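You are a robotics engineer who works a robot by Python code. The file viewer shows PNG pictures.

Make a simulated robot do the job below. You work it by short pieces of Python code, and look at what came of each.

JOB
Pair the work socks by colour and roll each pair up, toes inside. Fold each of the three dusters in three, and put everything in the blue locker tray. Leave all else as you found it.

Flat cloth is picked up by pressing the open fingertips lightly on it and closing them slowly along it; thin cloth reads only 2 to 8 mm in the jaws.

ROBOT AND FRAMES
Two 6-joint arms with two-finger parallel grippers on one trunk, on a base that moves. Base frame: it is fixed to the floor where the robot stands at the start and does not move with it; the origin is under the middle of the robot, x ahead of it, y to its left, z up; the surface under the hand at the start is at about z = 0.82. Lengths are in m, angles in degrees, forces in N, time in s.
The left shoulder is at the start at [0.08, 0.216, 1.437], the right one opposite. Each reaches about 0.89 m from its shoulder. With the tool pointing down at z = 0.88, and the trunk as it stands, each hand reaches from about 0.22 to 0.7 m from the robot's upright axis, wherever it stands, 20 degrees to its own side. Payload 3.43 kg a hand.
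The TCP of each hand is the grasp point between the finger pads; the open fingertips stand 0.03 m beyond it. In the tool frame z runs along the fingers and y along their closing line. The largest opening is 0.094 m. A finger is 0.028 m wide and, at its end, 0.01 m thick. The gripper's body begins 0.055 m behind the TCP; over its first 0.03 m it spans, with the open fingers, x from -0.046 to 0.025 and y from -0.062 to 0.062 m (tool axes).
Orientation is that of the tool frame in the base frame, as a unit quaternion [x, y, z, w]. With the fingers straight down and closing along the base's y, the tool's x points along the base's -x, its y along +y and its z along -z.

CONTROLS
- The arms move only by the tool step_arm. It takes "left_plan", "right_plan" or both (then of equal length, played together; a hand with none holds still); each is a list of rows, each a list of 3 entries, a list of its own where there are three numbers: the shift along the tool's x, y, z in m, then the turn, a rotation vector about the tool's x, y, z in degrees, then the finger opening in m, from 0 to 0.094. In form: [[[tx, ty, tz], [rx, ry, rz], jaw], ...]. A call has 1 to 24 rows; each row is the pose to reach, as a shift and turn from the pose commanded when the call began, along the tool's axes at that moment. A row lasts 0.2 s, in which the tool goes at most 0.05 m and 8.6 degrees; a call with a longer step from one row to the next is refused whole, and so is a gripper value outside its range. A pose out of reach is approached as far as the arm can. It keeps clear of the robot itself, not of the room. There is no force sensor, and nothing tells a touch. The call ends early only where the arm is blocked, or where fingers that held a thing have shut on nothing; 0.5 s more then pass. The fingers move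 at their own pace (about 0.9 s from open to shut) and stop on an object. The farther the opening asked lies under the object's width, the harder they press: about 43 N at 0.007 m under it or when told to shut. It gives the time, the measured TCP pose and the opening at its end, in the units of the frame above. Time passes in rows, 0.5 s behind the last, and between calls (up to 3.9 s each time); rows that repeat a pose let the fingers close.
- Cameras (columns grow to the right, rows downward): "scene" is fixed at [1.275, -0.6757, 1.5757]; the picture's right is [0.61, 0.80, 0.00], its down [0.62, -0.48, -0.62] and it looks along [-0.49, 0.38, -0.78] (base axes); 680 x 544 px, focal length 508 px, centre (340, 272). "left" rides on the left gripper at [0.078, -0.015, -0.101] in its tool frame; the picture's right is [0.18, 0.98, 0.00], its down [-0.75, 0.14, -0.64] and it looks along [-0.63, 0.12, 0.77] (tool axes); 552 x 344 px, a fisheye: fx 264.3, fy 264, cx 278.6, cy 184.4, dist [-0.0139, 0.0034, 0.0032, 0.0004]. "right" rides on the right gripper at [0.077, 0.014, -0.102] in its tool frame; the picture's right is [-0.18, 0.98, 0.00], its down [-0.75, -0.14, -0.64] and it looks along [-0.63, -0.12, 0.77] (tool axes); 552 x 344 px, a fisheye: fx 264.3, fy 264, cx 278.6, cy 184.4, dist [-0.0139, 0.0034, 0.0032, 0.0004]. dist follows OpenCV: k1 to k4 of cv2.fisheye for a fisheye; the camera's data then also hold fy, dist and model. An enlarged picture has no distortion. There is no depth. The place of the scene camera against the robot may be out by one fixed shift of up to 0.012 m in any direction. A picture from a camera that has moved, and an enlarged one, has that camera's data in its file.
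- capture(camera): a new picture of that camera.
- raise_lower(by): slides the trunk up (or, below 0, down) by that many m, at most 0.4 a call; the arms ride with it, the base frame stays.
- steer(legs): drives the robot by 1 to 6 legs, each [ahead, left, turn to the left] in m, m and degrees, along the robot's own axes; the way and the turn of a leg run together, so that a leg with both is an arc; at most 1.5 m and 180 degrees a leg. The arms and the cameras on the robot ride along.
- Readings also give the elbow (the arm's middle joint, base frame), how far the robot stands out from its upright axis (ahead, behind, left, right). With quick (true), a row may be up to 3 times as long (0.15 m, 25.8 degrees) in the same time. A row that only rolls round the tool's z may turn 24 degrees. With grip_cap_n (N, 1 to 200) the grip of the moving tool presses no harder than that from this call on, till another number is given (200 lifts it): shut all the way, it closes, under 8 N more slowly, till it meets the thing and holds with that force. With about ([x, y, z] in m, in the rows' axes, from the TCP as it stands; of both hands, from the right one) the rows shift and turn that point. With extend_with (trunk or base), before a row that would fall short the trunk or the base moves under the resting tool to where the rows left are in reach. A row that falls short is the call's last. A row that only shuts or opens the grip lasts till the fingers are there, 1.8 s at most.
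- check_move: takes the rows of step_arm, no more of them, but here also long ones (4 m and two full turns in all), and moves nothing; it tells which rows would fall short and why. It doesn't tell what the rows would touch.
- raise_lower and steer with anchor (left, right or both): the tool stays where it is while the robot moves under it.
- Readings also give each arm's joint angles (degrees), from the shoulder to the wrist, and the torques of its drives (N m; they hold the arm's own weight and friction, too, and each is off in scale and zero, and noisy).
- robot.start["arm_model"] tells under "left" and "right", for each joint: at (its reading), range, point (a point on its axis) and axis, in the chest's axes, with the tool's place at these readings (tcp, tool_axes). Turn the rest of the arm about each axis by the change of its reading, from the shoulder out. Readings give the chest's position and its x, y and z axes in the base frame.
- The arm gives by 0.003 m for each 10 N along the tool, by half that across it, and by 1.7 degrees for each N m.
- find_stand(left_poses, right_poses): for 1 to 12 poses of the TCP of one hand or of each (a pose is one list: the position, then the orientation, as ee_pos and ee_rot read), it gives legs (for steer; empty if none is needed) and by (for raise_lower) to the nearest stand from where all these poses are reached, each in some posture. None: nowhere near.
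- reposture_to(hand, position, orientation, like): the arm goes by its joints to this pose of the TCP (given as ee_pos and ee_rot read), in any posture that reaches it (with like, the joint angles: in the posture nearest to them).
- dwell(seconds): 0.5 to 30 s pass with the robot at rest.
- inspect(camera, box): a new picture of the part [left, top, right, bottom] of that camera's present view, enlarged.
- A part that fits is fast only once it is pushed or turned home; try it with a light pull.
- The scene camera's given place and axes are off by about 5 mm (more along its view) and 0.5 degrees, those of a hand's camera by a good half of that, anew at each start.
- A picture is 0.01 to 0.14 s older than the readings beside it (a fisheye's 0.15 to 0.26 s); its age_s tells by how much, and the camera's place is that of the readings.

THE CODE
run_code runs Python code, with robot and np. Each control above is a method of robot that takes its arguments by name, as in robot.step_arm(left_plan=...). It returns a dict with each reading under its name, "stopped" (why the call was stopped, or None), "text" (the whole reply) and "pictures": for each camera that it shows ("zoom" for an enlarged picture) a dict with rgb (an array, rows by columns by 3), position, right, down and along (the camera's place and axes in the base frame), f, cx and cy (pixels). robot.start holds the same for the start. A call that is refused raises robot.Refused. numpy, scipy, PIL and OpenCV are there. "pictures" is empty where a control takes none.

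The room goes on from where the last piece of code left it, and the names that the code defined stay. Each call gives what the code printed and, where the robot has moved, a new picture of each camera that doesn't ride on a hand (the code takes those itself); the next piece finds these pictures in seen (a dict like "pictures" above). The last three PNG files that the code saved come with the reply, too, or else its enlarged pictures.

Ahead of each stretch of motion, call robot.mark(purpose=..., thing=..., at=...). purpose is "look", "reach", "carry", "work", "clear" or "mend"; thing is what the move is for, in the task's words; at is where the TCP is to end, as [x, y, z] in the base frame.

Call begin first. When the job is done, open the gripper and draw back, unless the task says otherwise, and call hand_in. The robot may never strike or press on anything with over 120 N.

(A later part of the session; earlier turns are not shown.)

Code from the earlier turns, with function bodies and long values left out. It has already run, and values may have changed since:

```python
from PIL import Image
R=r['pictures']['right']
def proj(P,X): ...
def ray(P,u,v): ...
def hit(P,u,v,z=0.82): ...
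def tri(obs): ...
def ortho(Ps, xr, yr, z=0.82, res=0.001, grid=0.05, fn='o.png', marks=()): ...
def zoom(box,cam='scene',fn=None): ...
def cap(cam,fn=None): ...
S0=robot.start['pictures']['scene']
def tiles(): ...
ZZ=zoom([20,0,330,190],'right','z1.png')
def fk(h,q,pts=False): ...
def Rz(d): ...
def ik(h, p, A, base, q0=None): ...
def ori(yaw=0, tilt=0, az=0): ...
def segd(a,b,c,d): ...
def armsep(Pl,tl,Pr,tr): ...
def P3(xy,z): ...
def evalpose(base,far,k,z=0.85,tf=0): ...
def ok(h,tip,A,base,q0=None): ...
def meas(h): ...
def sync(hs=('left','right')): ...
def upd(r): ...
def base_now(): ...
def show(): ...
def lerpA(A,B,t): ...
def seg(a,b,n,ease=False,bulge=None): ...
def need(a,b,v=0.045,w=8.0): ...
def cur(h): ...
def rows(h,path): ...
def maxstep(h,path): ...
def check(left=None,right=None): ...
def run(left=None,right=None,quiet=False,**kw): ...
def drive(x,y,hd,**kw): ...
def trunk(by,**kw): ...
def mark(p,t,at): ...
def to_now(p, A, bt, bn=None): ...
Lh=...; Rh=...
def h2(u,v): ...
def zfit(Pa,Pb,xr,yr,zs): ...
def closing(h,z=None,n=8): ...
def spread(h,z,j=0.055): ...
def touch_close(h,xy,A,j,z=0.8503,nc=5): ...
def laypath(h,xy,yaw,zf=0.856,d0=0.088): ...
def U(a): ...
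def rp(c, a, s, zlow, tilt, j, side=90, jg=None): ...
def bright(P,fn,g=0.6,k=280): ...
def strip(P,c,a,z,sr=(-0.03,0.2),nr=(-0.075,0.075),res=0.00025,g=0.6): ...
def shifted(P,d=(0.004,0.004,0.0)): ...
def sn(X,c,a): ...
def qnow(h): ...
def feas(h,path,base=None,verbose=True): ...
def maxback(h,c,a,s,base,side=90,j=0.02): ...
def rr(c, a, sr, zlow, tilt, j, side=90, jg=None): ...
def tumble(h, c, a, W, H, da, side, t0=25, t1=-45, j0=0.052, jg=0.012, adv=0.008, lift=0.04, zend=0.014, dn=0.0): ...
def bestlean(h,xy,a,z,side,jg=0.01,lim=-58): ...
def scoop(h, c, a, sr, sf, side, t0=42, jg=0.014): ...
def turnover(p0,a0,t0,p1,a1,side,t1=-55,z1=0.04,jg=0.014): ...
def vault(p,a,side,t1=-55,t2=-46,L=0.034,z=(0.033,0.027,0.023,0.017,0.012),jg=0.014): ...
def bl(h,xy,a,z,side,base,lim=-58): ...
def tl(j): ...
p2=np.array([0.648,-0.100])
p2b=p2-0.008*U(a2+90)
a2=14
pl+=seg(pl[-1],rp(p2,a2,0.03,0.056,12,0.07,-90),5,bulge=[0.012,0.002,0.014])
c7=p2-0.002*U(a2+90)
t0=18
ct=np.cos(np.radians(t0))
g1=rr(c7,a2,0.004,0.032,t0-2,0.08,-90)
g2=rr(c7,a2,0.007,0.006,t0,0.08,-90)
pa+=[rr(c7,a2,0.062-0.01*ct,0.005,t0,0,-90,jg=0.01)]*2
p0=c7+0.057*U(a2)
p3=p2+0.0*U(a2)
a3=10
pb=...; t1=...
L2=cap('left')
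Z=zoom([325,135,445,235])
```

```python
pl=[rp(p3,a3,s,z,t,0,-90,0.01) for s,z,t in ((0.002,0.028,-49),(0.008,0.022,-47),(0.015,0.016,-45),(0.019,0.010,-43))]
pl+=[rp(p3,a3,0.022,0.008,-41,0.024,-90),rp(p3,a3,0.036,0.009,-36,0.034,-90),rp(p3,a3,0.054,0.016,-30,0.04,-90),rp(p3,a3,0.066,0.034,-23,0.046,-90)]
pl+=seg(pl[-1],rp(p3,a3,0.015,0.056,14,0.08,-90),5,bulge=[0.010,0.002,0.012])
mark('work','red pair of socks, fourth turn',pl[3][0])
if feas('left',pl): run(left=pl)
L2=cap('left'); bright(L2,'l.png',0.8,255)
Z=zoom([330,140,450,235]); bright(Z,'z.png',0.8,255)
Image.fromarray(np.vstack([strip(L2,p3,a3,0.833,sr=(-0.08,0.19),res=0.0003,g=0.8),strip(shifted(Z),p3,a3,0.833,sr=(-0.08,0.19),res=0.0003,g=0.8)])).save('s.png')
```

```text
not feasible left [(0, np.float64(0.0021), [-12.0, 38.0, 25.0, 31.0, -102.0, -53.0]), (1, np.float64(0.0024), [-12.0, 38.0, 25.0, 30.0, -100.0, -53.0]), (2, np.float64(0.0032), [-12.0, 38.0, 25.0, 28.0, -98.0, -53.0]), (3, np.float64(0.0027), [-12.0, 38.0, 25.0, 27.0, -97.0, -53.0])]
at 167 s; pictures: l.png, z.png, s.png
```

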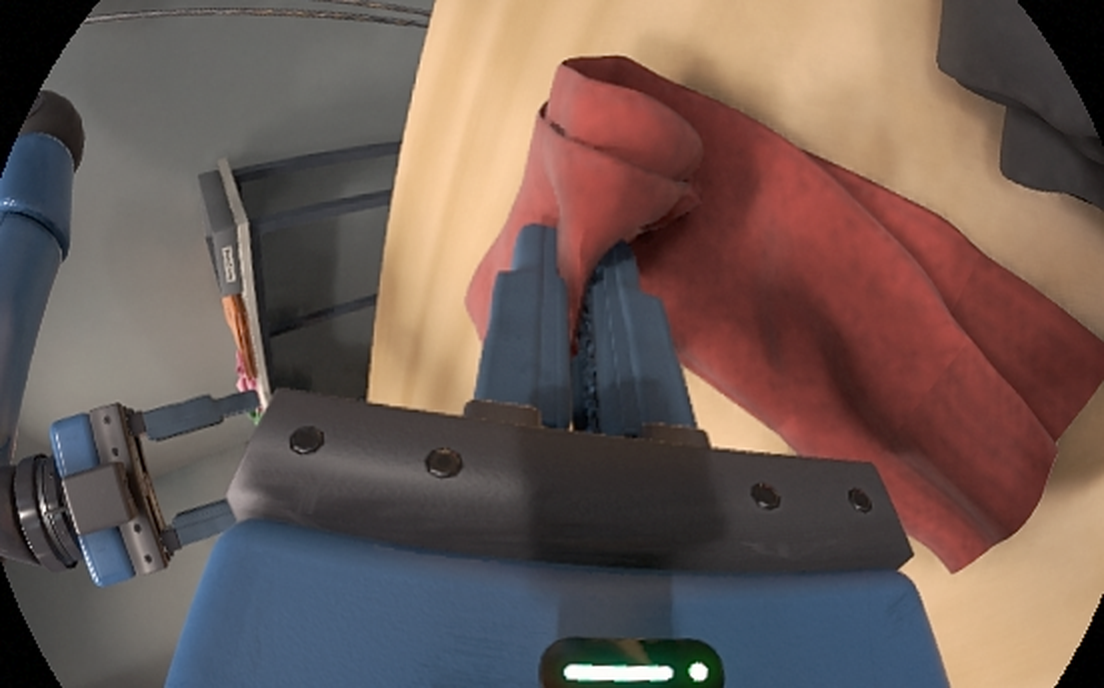

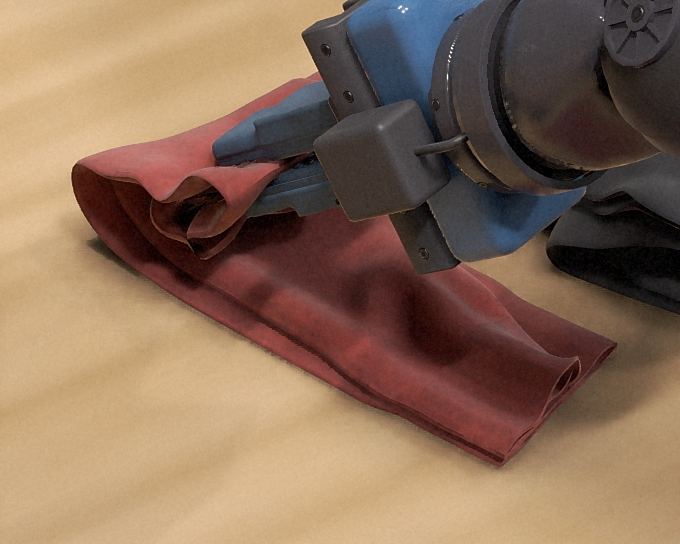

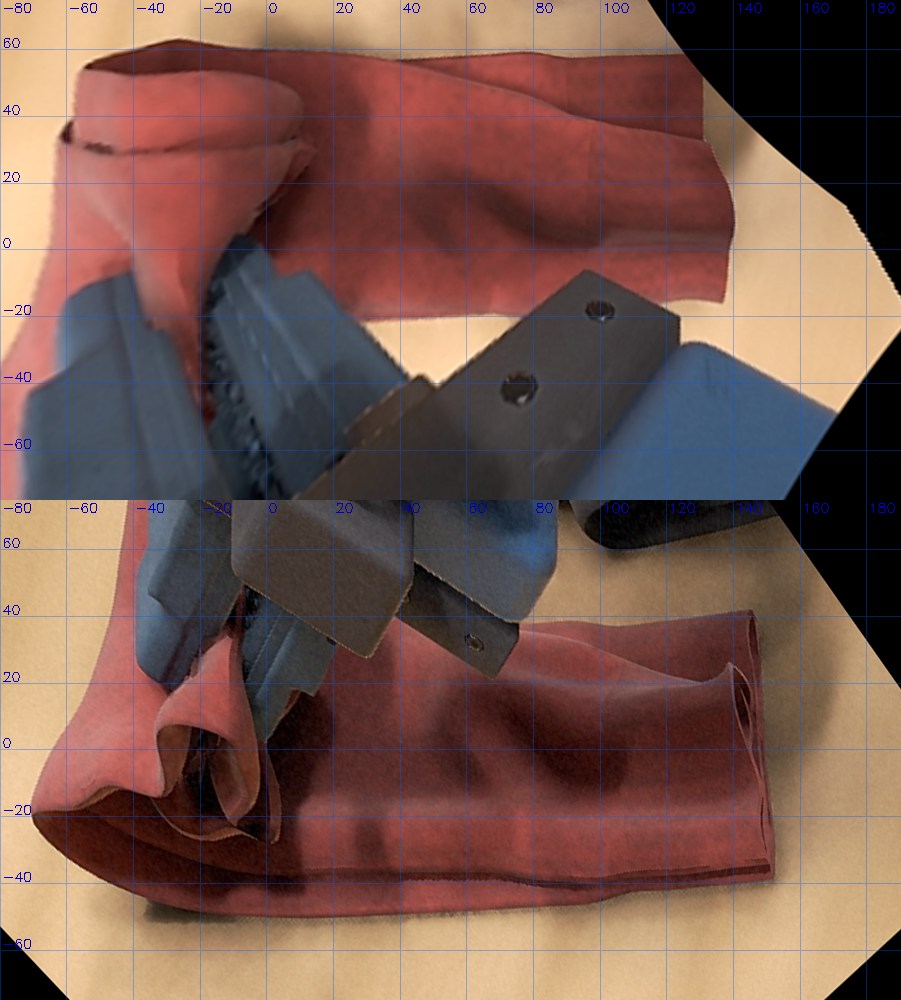

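```python
pl=[rp(p3,a3,s,z,t,0,-90,0.01) for s,z,t in ((0.001,0.028,-48),(0.005,0.022,-46),(0.010,0.016,-44),(0.013,0.010,-43))]
pl+=[rp(p3,a3,0.016,0.008,-41,0.024,-90),rp(p3,a3,0.030,0.009,-36,0.034,-90),rp(p3,a3,0.048,0.016,-30,0.04,-90),rp(p3,a3,0.060,0.034,-23,0.046,-90)]
pl+=seg(pl[-1],rp(p3,a3,0.008,0.058,14,0.08,-90),5,bulge=[0.010,0.002,0.012])
if feas('left',pl): run(left=pl)
L2=cap('left'); bright(L2,'l.png',0.8,255)
Z=zoom([330,140,450,235]); bright(Z,'z.png',0.8,255)
Image.fromarray(np.vstack([strip(L2,p3,a3,0.833,sr=(-0.08,0.19),res=0.0003,g=0.8),strip(shifted(Z),p3,a3,0.833,sr=(-0.08,0.19),res=0.0003,g=0.8)])).save('s.png')
```

```text
left [ 0.6484 -0.1001  0.9207] err [-0.3 -0.2  1. ] ang 0.4 jaw 0.0803 q [-35.5, 3.7, 0.0, 97.7, -12.6, -94.9, -26.8] tq [0.38, 9.44, 0.33, 6.33, -0.3, 0.22, -0.22]
right [ 0.5429 -0.295   0.9739] err [-0.5  0.2  0.6] ang 0.2 jaw 0.0493 q [-3.7, -6.8, 0.0, 119.8, -1.4, -108.3, -73.4] tq [-0.11, 4.69, -0.06, 9.25, -0.21, 0.23, 0.01]
t 170.1 base (0.232, 0.028, -19.2, 1.4519) stopped None
at 170 s; pictures: scene, l.png, z.png, s.png
```

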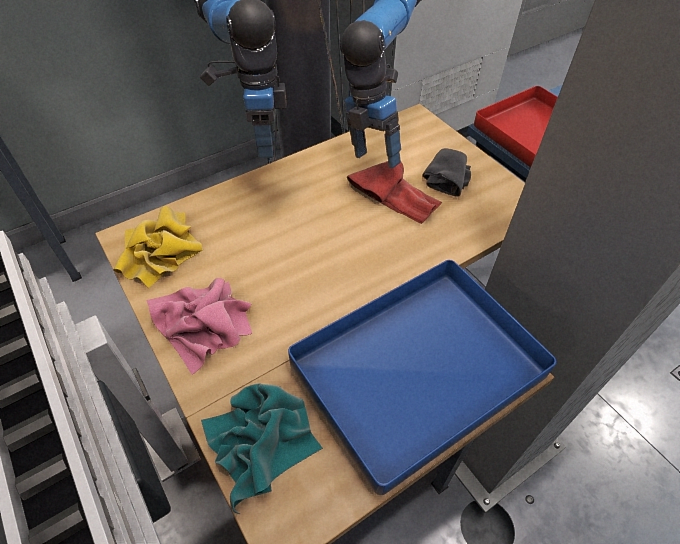

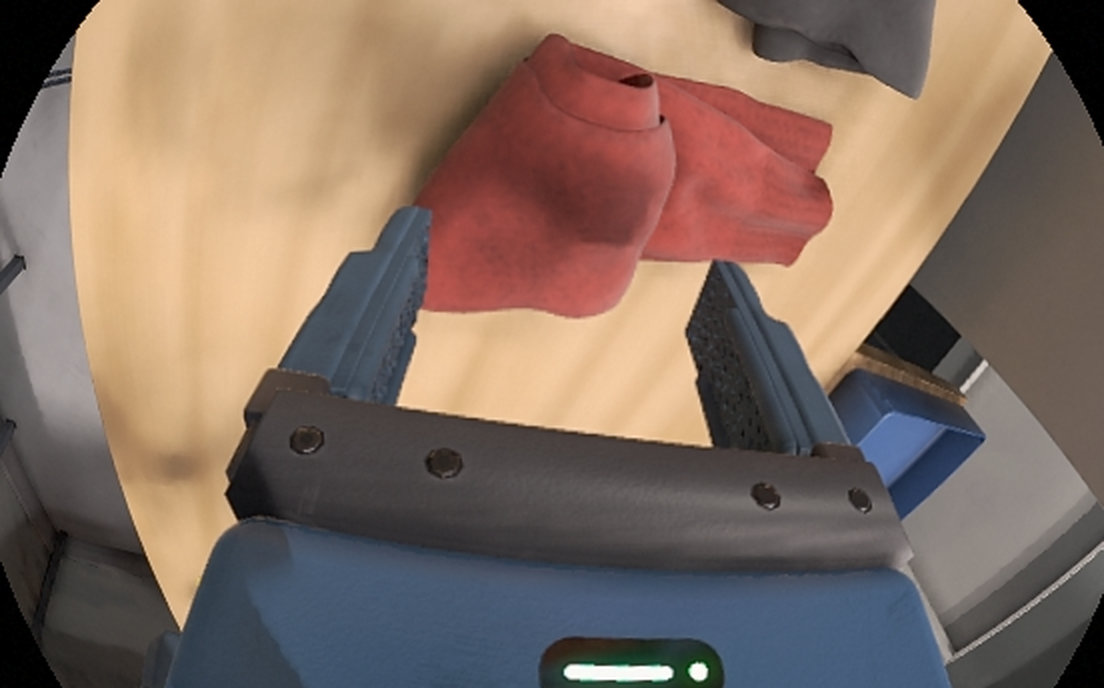

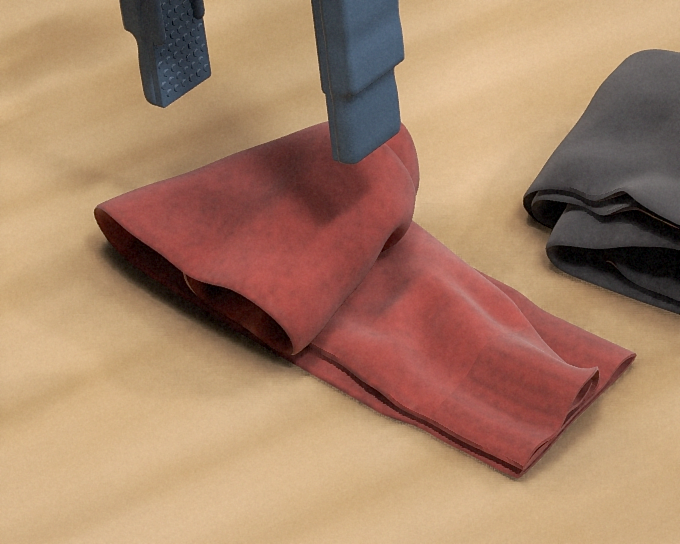

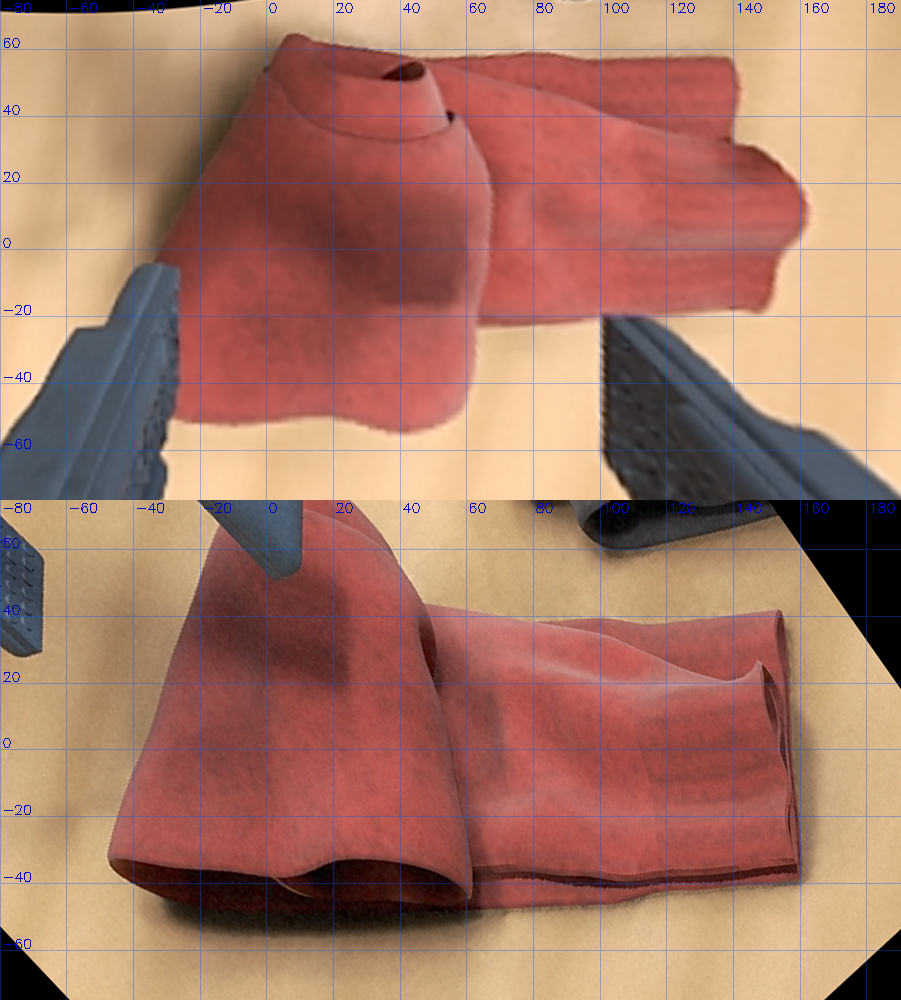

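```python
c8=p3-0.004*U(a3+90); a8=4
pa,p0=scoop('left',c8,a8,-0.044,0.046,-90,t0=27)
p4=p3+0.002*U(a3)+0.002*U(a3+90); a4=8
for t1 in (-54,-52,-50,-48,-46,-44):
    pb=turnover(p0,a8,27,p4,a4,-90,t1=t1,z1=0.04)
    if feas('left',pa+pb,verbose=False): break
print(t1,len(pa),len(pb),maxstep('left',pa+pb))
mark('work','red pair of socks, fifth turn',pb[-1][0])
if feas('left',pa+pb) and maxstep('left',pa+pb)[1]<8.55: run(left=pa+pb)
L2=cap('left'); bright(L2,'l.png',0.8,255)
Z=zoom([325,135,445,235]); bright(Z,'z.png',0.8,255)
Image.fromarray(np.vstack([strip(L2,p4,a4,0.825,sr=(-0.08,0.19),res=0.0003,g=0.8),strip(shifted(Z),p4,a4,0.825,sr=(-0.08,0.19),res=0.0003,g=0.8)])).save('s.png')
```

```text
-50 12 10 (np.float64(0.018354793502148872), np.float64(7.71036698977827))
left [ 0.6731 -0.0955  0.8929] err [ 0.7 -1.   0.1] ang 0.5 jaw 0.0121 q [-12.5, 37.0, 0.0, 29.8, 30.4, -106.6, -52.4] tq [0.41, 15.76, -0.19, 4.73, 0.6, -0.87, -0.16]
right [ 0.5433 -0.2952  0.9736] err [-0.1  0.   0.3] ang 0.2 jaw 0.0493 q [-3.7, -6.8, 0.0, 119.8, -1.4, -108.3, -73.4] tq [0.3, 5.33, 0.08, 9.05, -0.22, 0.07, 0.04]
t 175.0 base (0.232, 0.028, -19.2, 1.4519) stopped None
at 175 s; pictures: scene, l.png, z.png, s.png
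```

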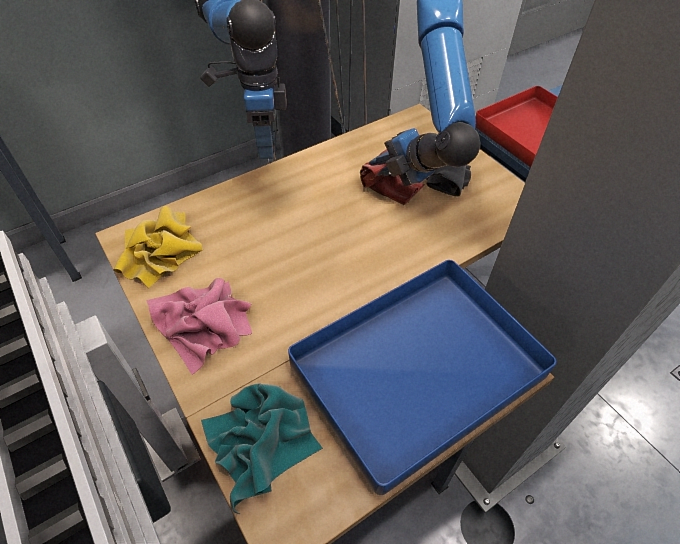

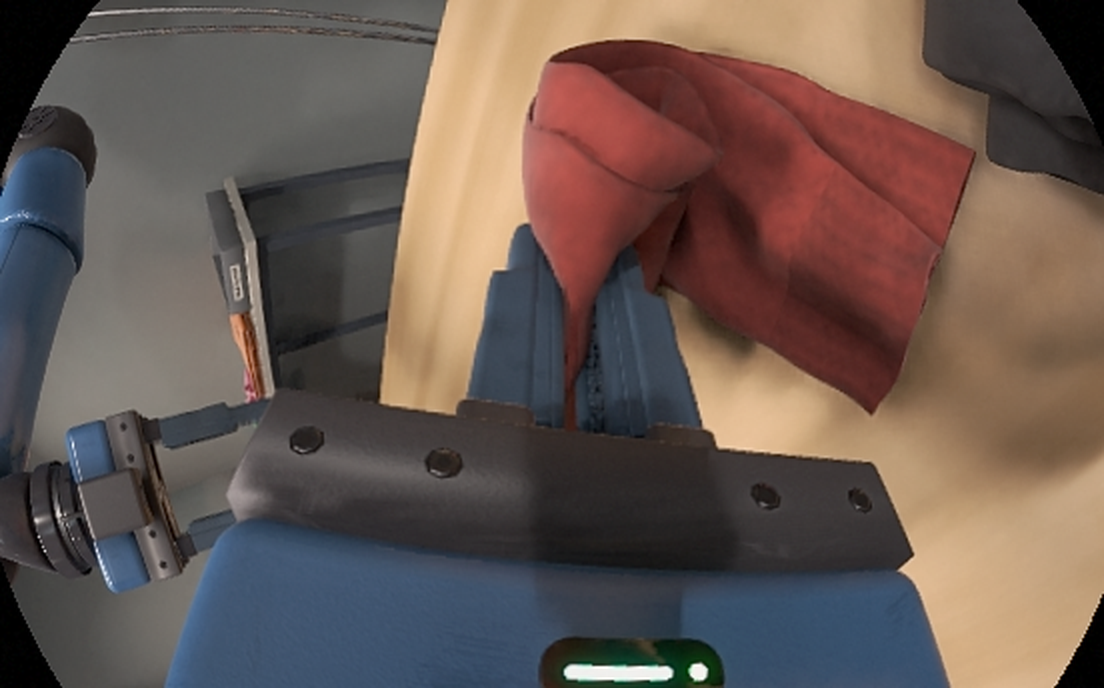

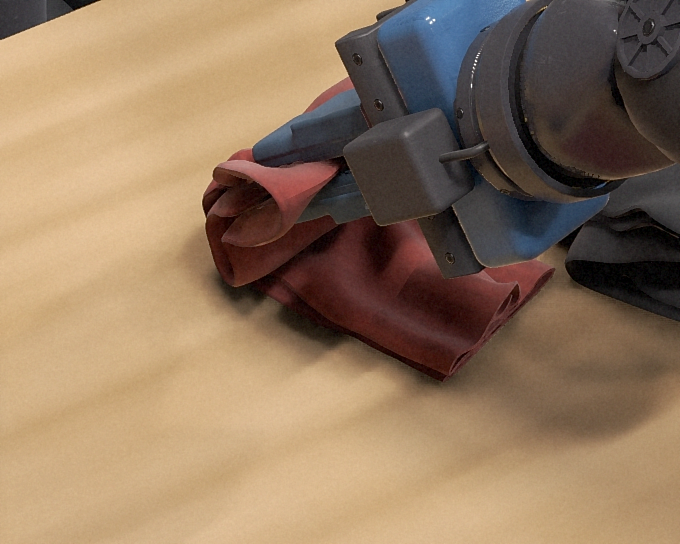

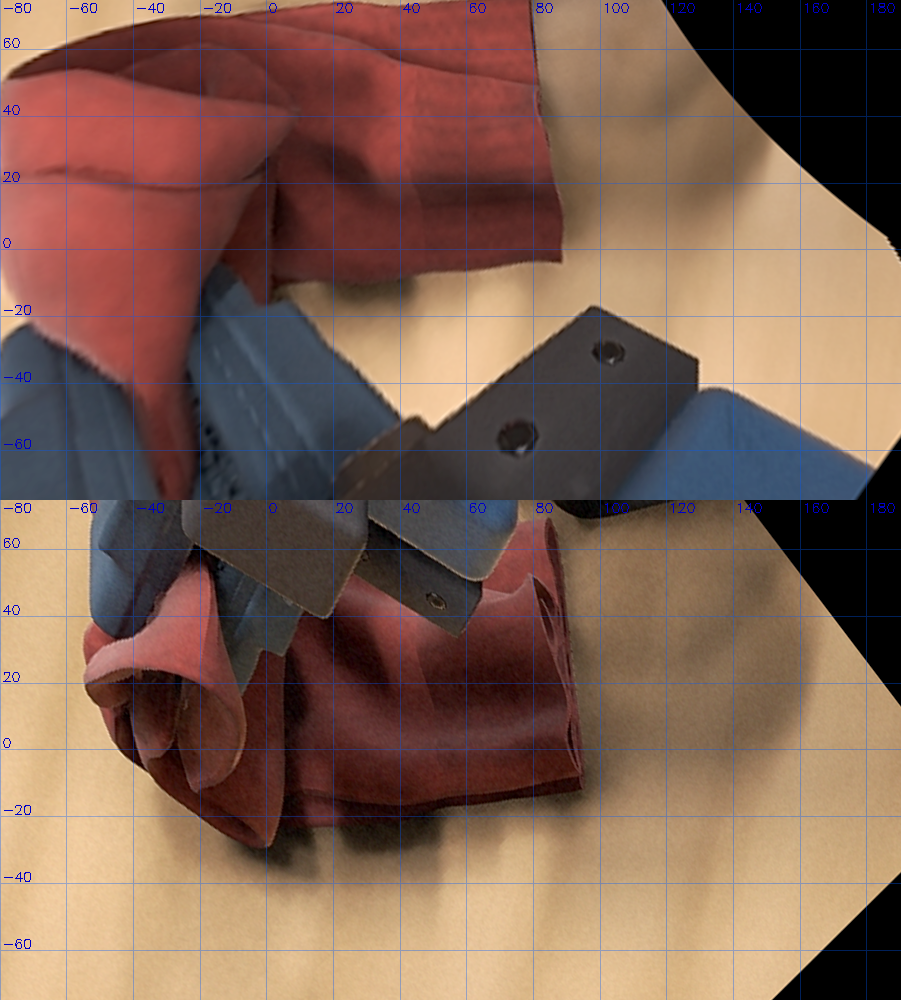

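```python
pl=[rp(p4+dn*U(a4+90),aa,s,z,t,0,-90,0.012) for s,z,t,dn,aa in ((0.004,0.034,-49,0.003,9),(0.012,0.028,-47,0.008,10),(0.021,0.022,-45,0.012,12),(0.028,0.015,-43,0.015,13),(0.030,0.010,-42,0.016,14))]
p5=p4+0.016*U(a4+90); a5=14
pl+=[rp(p5,a5,0.033,0.008,-40,0.028,-90),rp(p5,a5,0.047,0.008,-36,0.038,-90),rp(p5,a5,0.065,0.014,-31,0.044,-90),rp(p5,a5,0.08,0.034,-24,0.05,-90)]
pl+=seg(pl[-1],rp(p5,a5,0.03,0.066,10,0.085,-90),5,bulge=[0.012,0.002,0.014])
mark('work','red pair of socks, fifth turn',pl[4][0])
if feas('left',pl): run(left=pl)
L2=cap('left'); bright(L2,'l.png',0.8,255)
Z=zoom([350,145,450,225]); bright(Z,'z.png',0.7,265)
Image.fromarray(np.vstack([strip(L2,p5,a5,0.835,sr=(-0.08,0.19),res=0.0003,g=0.8),strip(shifted(Z),p5,a5,0.835,sr=(-0.08,0.19),res=0.0003,g=0.8)])).save('s.png')
```

```text
left [ 0.6708 -0.0758  0.9254] err [-0.6  0.   0.2] ang 0.3 jaw 0.0846 q [-28.9, 4.4, 0.0, 98.2, -8.8, -97.6, -29.3] tq [0.52, 9.62, -0.08, 6.2, -0.23, 0.11, -0.3]
right [ 0.5428 -0.295   0.9739] err [-0.6  0.2  0.6] ang 0.2 jaw 0.0493 q [-3.7, -6.8, 0.0, 119.8, -1.4, -108.3, -73.4] tq [-0.02, 4.49, 0.19, 9.16, -0.18, 0.2, 0.03]
t 178.3 base (0.232, 0.028, -19.2, 1.4519) stopped None
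at 178 s; pictures: scene, l.png, z.png, s.png
```

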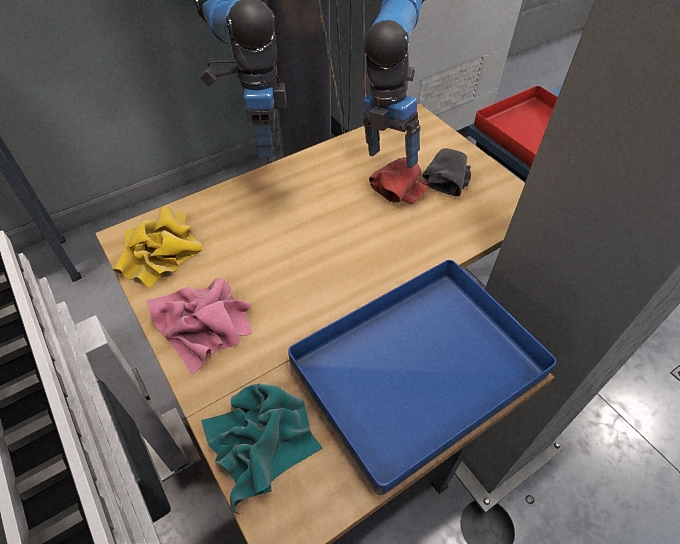

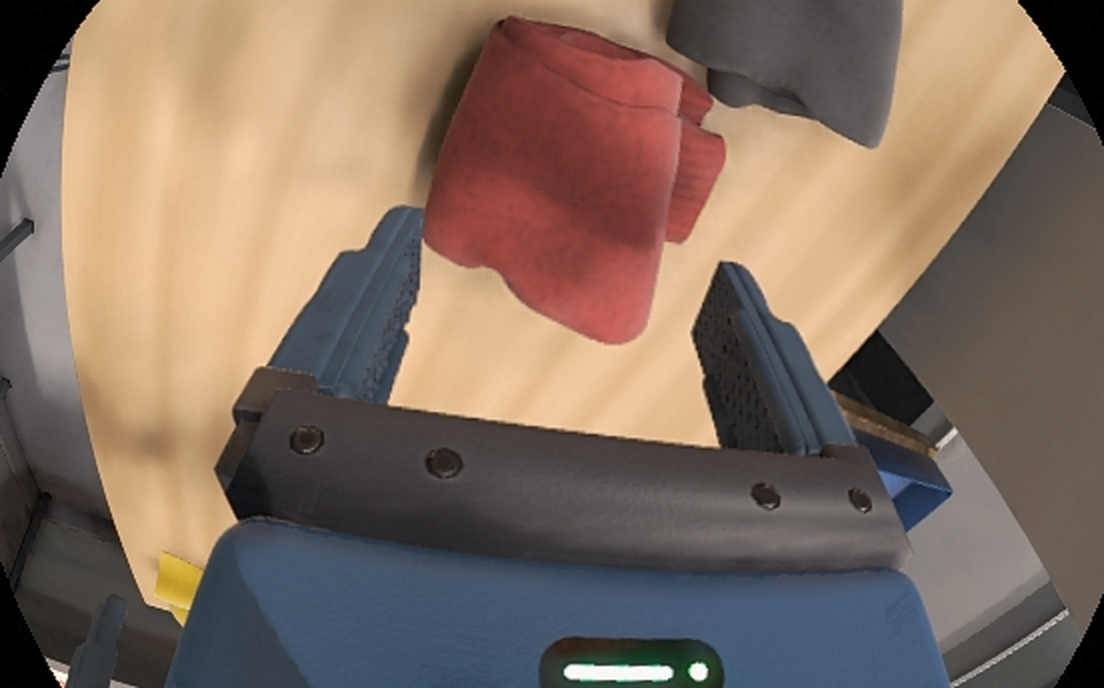

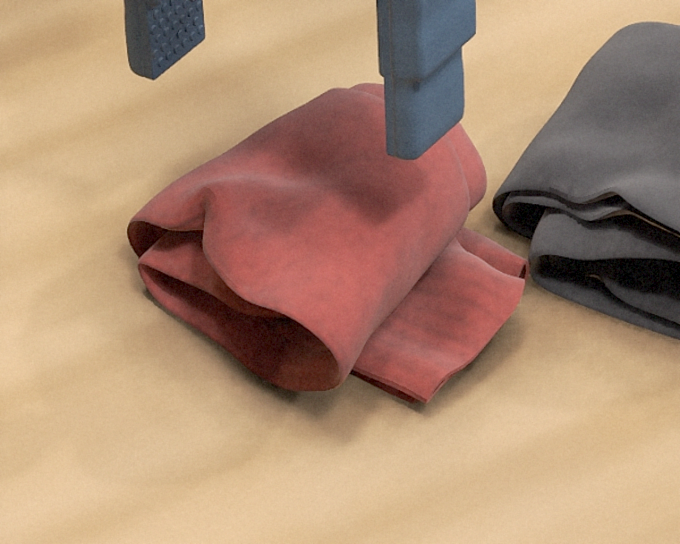

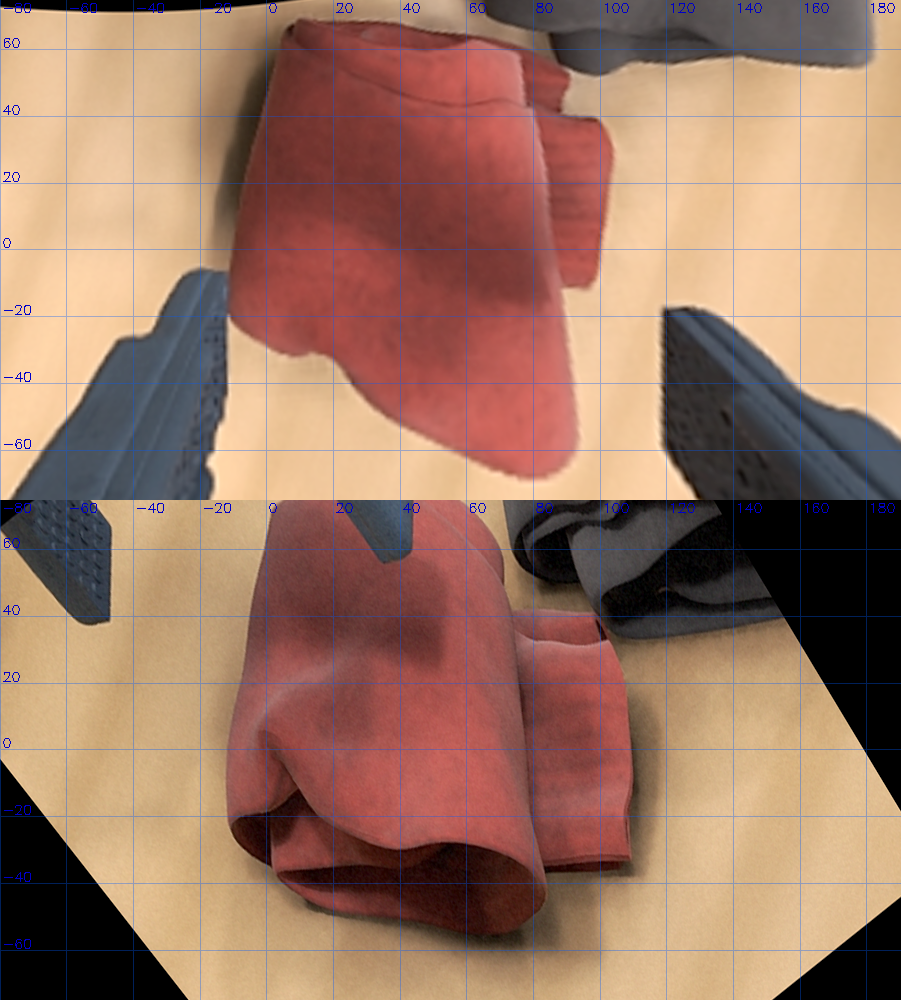

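```python
ZY=zoom([105,195,215,295]); bright(ZY,'z1.png',0.8,255)
ZP=zoom([140,268,260,380]); bright(ZP,'z2.png',0.8,255)
ZG=zoom([190,375,330,520]); bright(ZG,'z3.png',0.6,280)
```

```text
at 178 s; pictures: z1.png, z2.png, z3.png
```

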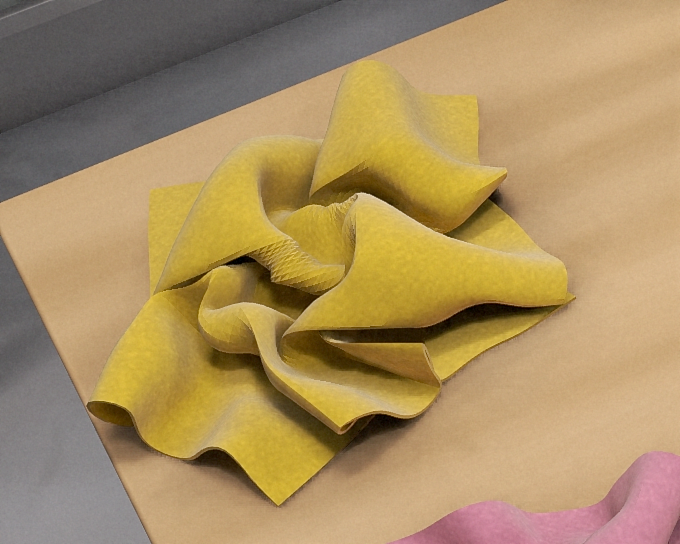

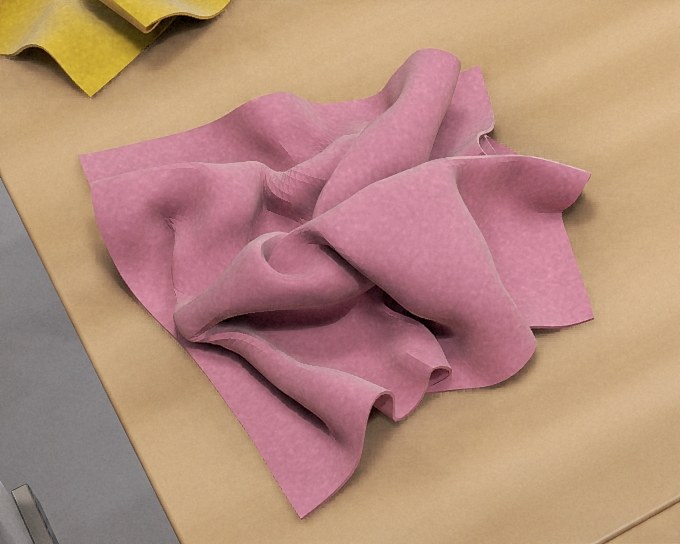

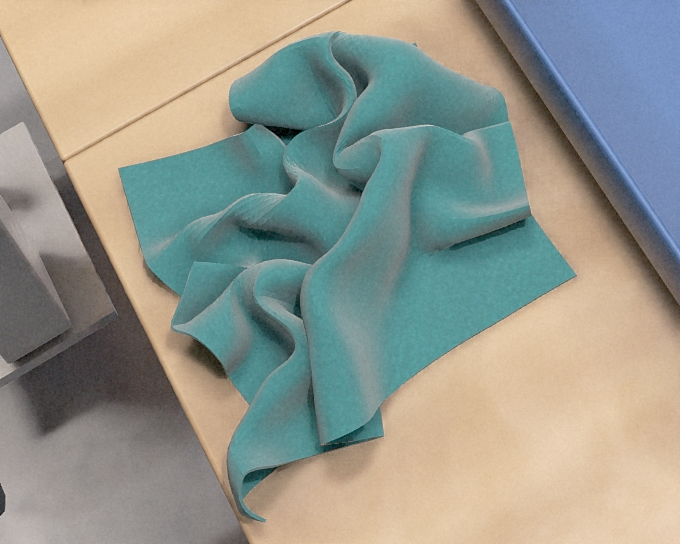

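```python
CN={}
for nm,Zx,pts in (('Y',ZY,((150,188),(478,96),(576,297),(279,505))),('P',ZP,((80,157),(480,66),(594,319),(302,519))),('G',ZG,((119,168),(416,44),(577,277),(265,521)))):
    CN[nm]=[hit(shifted(Zx),*p,0.822)[:2] for p in pts]; print(nm,np.round(CN[nm],3).tolist())
Sx=cap('scene')
_=ortho([shifted(ZY),shifted(ZP)],(0.42,0.86),(-0.70,-0.42),z=0.822,res=0.0005,grid=0.02,fn='o1.png',marks=CN['Y']+CN['P'])
ZC=zoom([0,130,260,544]); bright(ZC,'z2.png',0.8,255)
bright(ZZ,'z3.png',0.7,260)
```

```text
Y [[0.453, -0.59], [0.483, -0.471], [0.598, -0.489], [0.62, -0.614]]
P [[0.644, -0.629], [0.697, -0.489], [0.821, -0.513], [0.829, -0.632]]
G [[0.906, -0.656], [0.933, -0.529], [1.056, -0.533], [1.059, -0.677]]
at 178 s; pictures: o1.png, z2.png, z3.png
```

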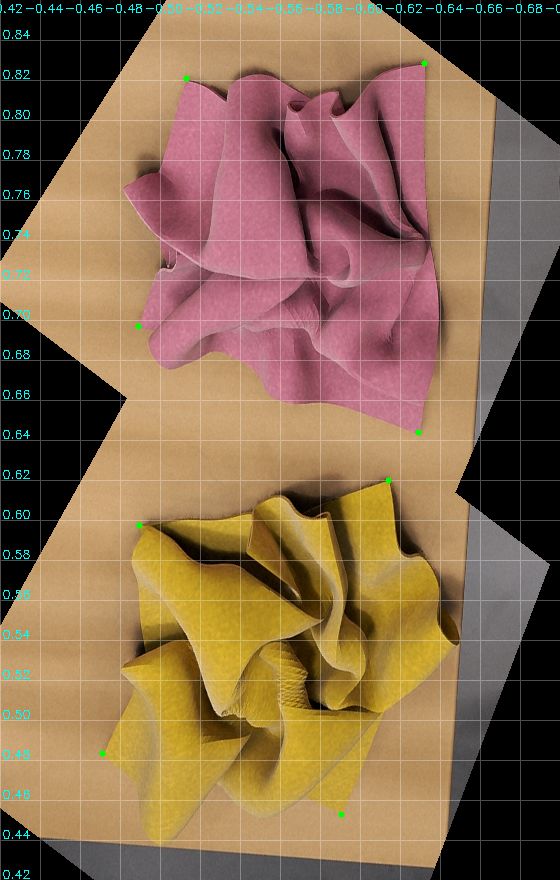

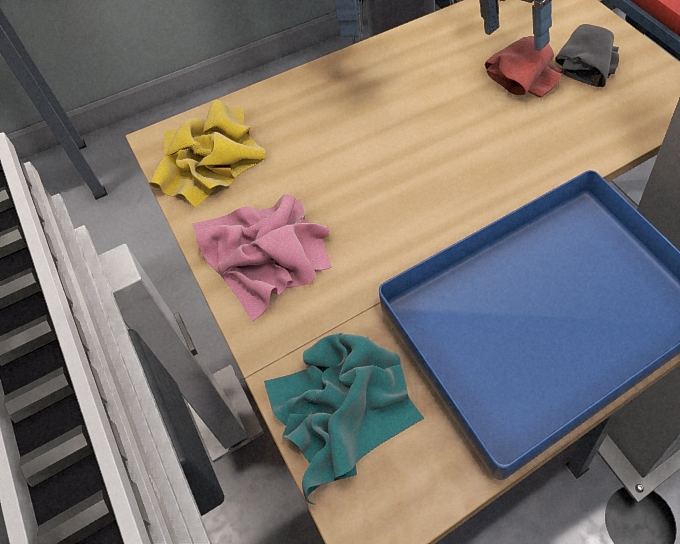

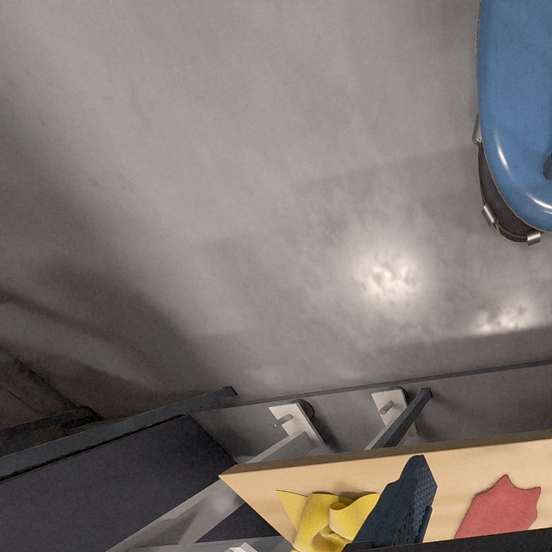

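```python
rowsI=[]
for z in (0.6,0.7,0.8):
    rowsI.append(np.hstack([ortho([P],(0.3,1.3),(-1.2,-0.6),z=z,res=0.003,grid=0.1,fn=None) for P in (S0,R,Lh)]))
Image.fromarray(np.hstack(rowsI)).save('o.png')
for u,v in ((5,232),(60,400),(118,544),(97,317)):
    print([hit(S0,u,v,z).round(2).tolist() for z in (0.6,0.7,0.8,0.9)])
Image.fromarray(np.hstack([R['rgb'],Rh['rgb']])).resize((1656,516),Image.LANCZOS).save('o2.png')
```

```text
[[0.02, -0.82, 0.6], [0.15, -0.81, 0.7], [0.28, -0.79, 0.8], [0.41, -0.78, 0.9]]
[[0.58, -0.87, 0.6], [0.65, -0.85, 0.7], [0.72, -0.83, 0.8], [0.79, -0.81, 0.9]]
[[0.9, -0.87, 0.6], [0.94, -0.85, 0.7], [0.98, -0.83, 0.8], [1.02, -0.81, 0.9]]
[[0.43, -0.73, 0.6], [0.51, -0.72, 0.7], [0.6, -0.72, 0.8], [0.69, -0.71, 0.9]]
at 178 s; pictures: o.png, o2.png
```

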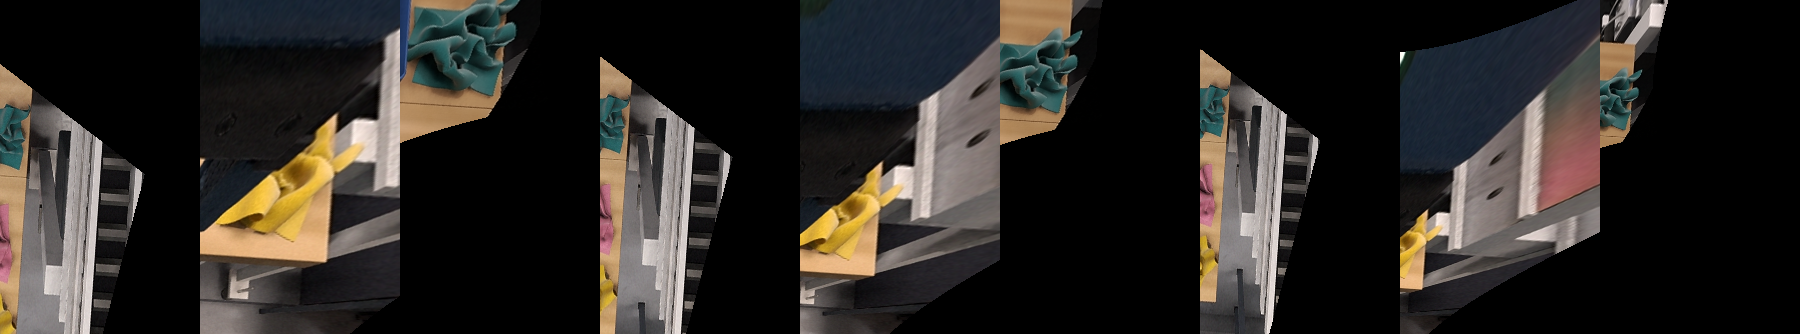

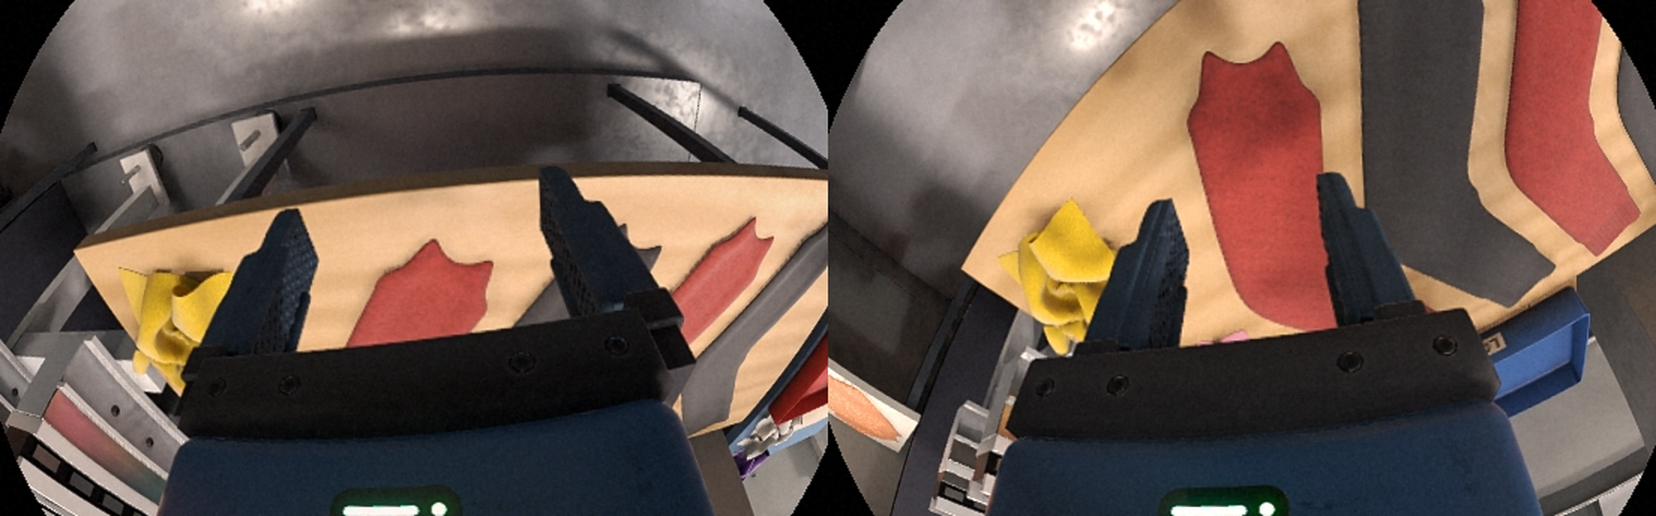

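```python
for ps in ((3,231),(24,253),(97,317)):
  for ph in ((45,417),(8,408),(97,338),(55,390),(5,340),(118,345),(20,425)):
    X,e=tri([(S0,*ps),(R,ph[0]/1.5,ph[1]/1.5)])
    if e[0]<0.012: print(ps,ph,X.round(3),round(e[0],4))
print('post foot',hit(R,255/1.5,135/1.5,0.08).round(2),hit(R,140/1.5,175/1.5,0.08).round(2),'dark leg',hit(S0,78,278,0).round(2),hit(R,93/1.5,147/1.5,0).round(2))
```

```text
(24, 253) (8, 408) [ 0.513 -0.764  0.937] 0.0079
(24, 253) (5, 340) [ 0.464 -0.768  0.886] 0.0008
(24, 253) (20, 425) [ 0.532 -0.761  0.947] 0.0035
(97, 317) (118, 345) [ 0.583 -0.724  0.786] 0.0069
post foot [ 0.57 -0.78  0.08] [ 0.56 -1.22  0.08] dark leg [-0.32 -0.76  0.  ] [ 0.41 -1.45  0.  ]
at 178 s; pictures: none, as the robot has not moved
```

```python
YA,YB,YC,YD=CN['Y']
mark('reach','yellow duster',P3(YB,0.90))
drive(0.14,-0.39,-4)
hl=rp(YB+0.012*U(-135),-45,0.015,0.06,0,0.04,-90); hr=rp(YA+[-0.005,-0.025],-23,0.0,0.07,0,0.04,90)
pl=seg(cur('left'),hl,11,False,bulge=[0,0.01,0.01]); pr=seg(cur('right'),hr,11,True)
check(pl,pr); print(feas('left',pl),feas('right',pr))
```

```text
left [ 0.5863 -0.3847  0.9254] err [0. 0. 0.] ang 0.0 jaw 0.0846 q [-29.0, 4.5, 0.0, 98.2, -9.0, -97.8, -29.2] tq [1.01, 8.59, -0.57, 6.13, -0.14, 0.22, -0.21]
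right [ 0.5178 -0.6289  0.9739] err [0. 0. 0.] ang 0.0 jaw 0.0493 q [-3.7, -6.8, 0.0, 119.8, -1.4, -108.2, -73.4] tq [-0.2, 4.93, 0.16, 8.68, -0.27, 0.12, 0.03]
t 181.6 base (0.1404, -0.3982, -5.0, 1.4519) stopped None
left 11 max step [0.016 6.752]
right 11 max step [0.01  0.789]
every row is in reach
True True
at 182 s; pictures: scene
```

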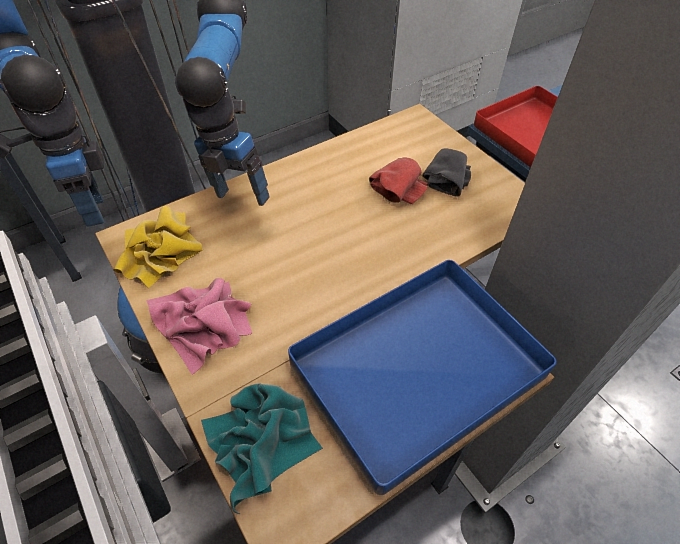

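```python
hr=rp(YA+[-0.002,-0.042],-23,0.0,0.06,0,0.04,90); pr=seg(cur('right'),hr,11,True)
run(pl,pr)
L2=cap('left'); R2=cap('right'); bright(L2,'l.png',0.8,255); bright(R2,'r.png',0.8,255)
def pair(Pa,Pb,xr,yr,z=0.822,res=0.0004,marks=(),fn='o.png',grid=0.02,g=0.8):
    ims=[]
    for P in (Pa,Pb):
        ortho([P],xr,yr,z=z,res=res,grid=grid,fn='tmp_.jpg',marks=marks); ims.append(np.array(Image.open('tmp_.jpg')))
    Image.fromarray(np.clip((np.hstack(ims)/255.)**g*260,0,255).astype(np.uint8)).save(fn)
pair(L2,R2,(0.42,0.64),(-0.66,-0.44),marks=CN['Y'])
```

```text
left [ 0.4853 -0.4911  0.9101] err [-0.3 -0.8 -0.4] ang 0.2 jaw 0.0397 q [-45.7, 5.6, 0.0, 94.8, -0.1, -100.2, -84.6] tq [0.56, 9.97, 0.38, 5.44, -0.08, 0.21, -0.18]
right [ 0.4505 -0.6333  0.9099] err [-0.7 -0.9 -0.6] ang 0.3 jaw 0.0403 q [-1.5, -16.7, 0.0, 117.1, 0.1, -100.2, -70.4] tq [0.01, 3.09, 0.17, 9.36, -0.21, -0.09, -0.02]
t 184.5 base (0.1403, -0.3984, -5.0, 1.4519) stopped None
at 185 s; pictures: scene, l.png, r.png, o.png
```

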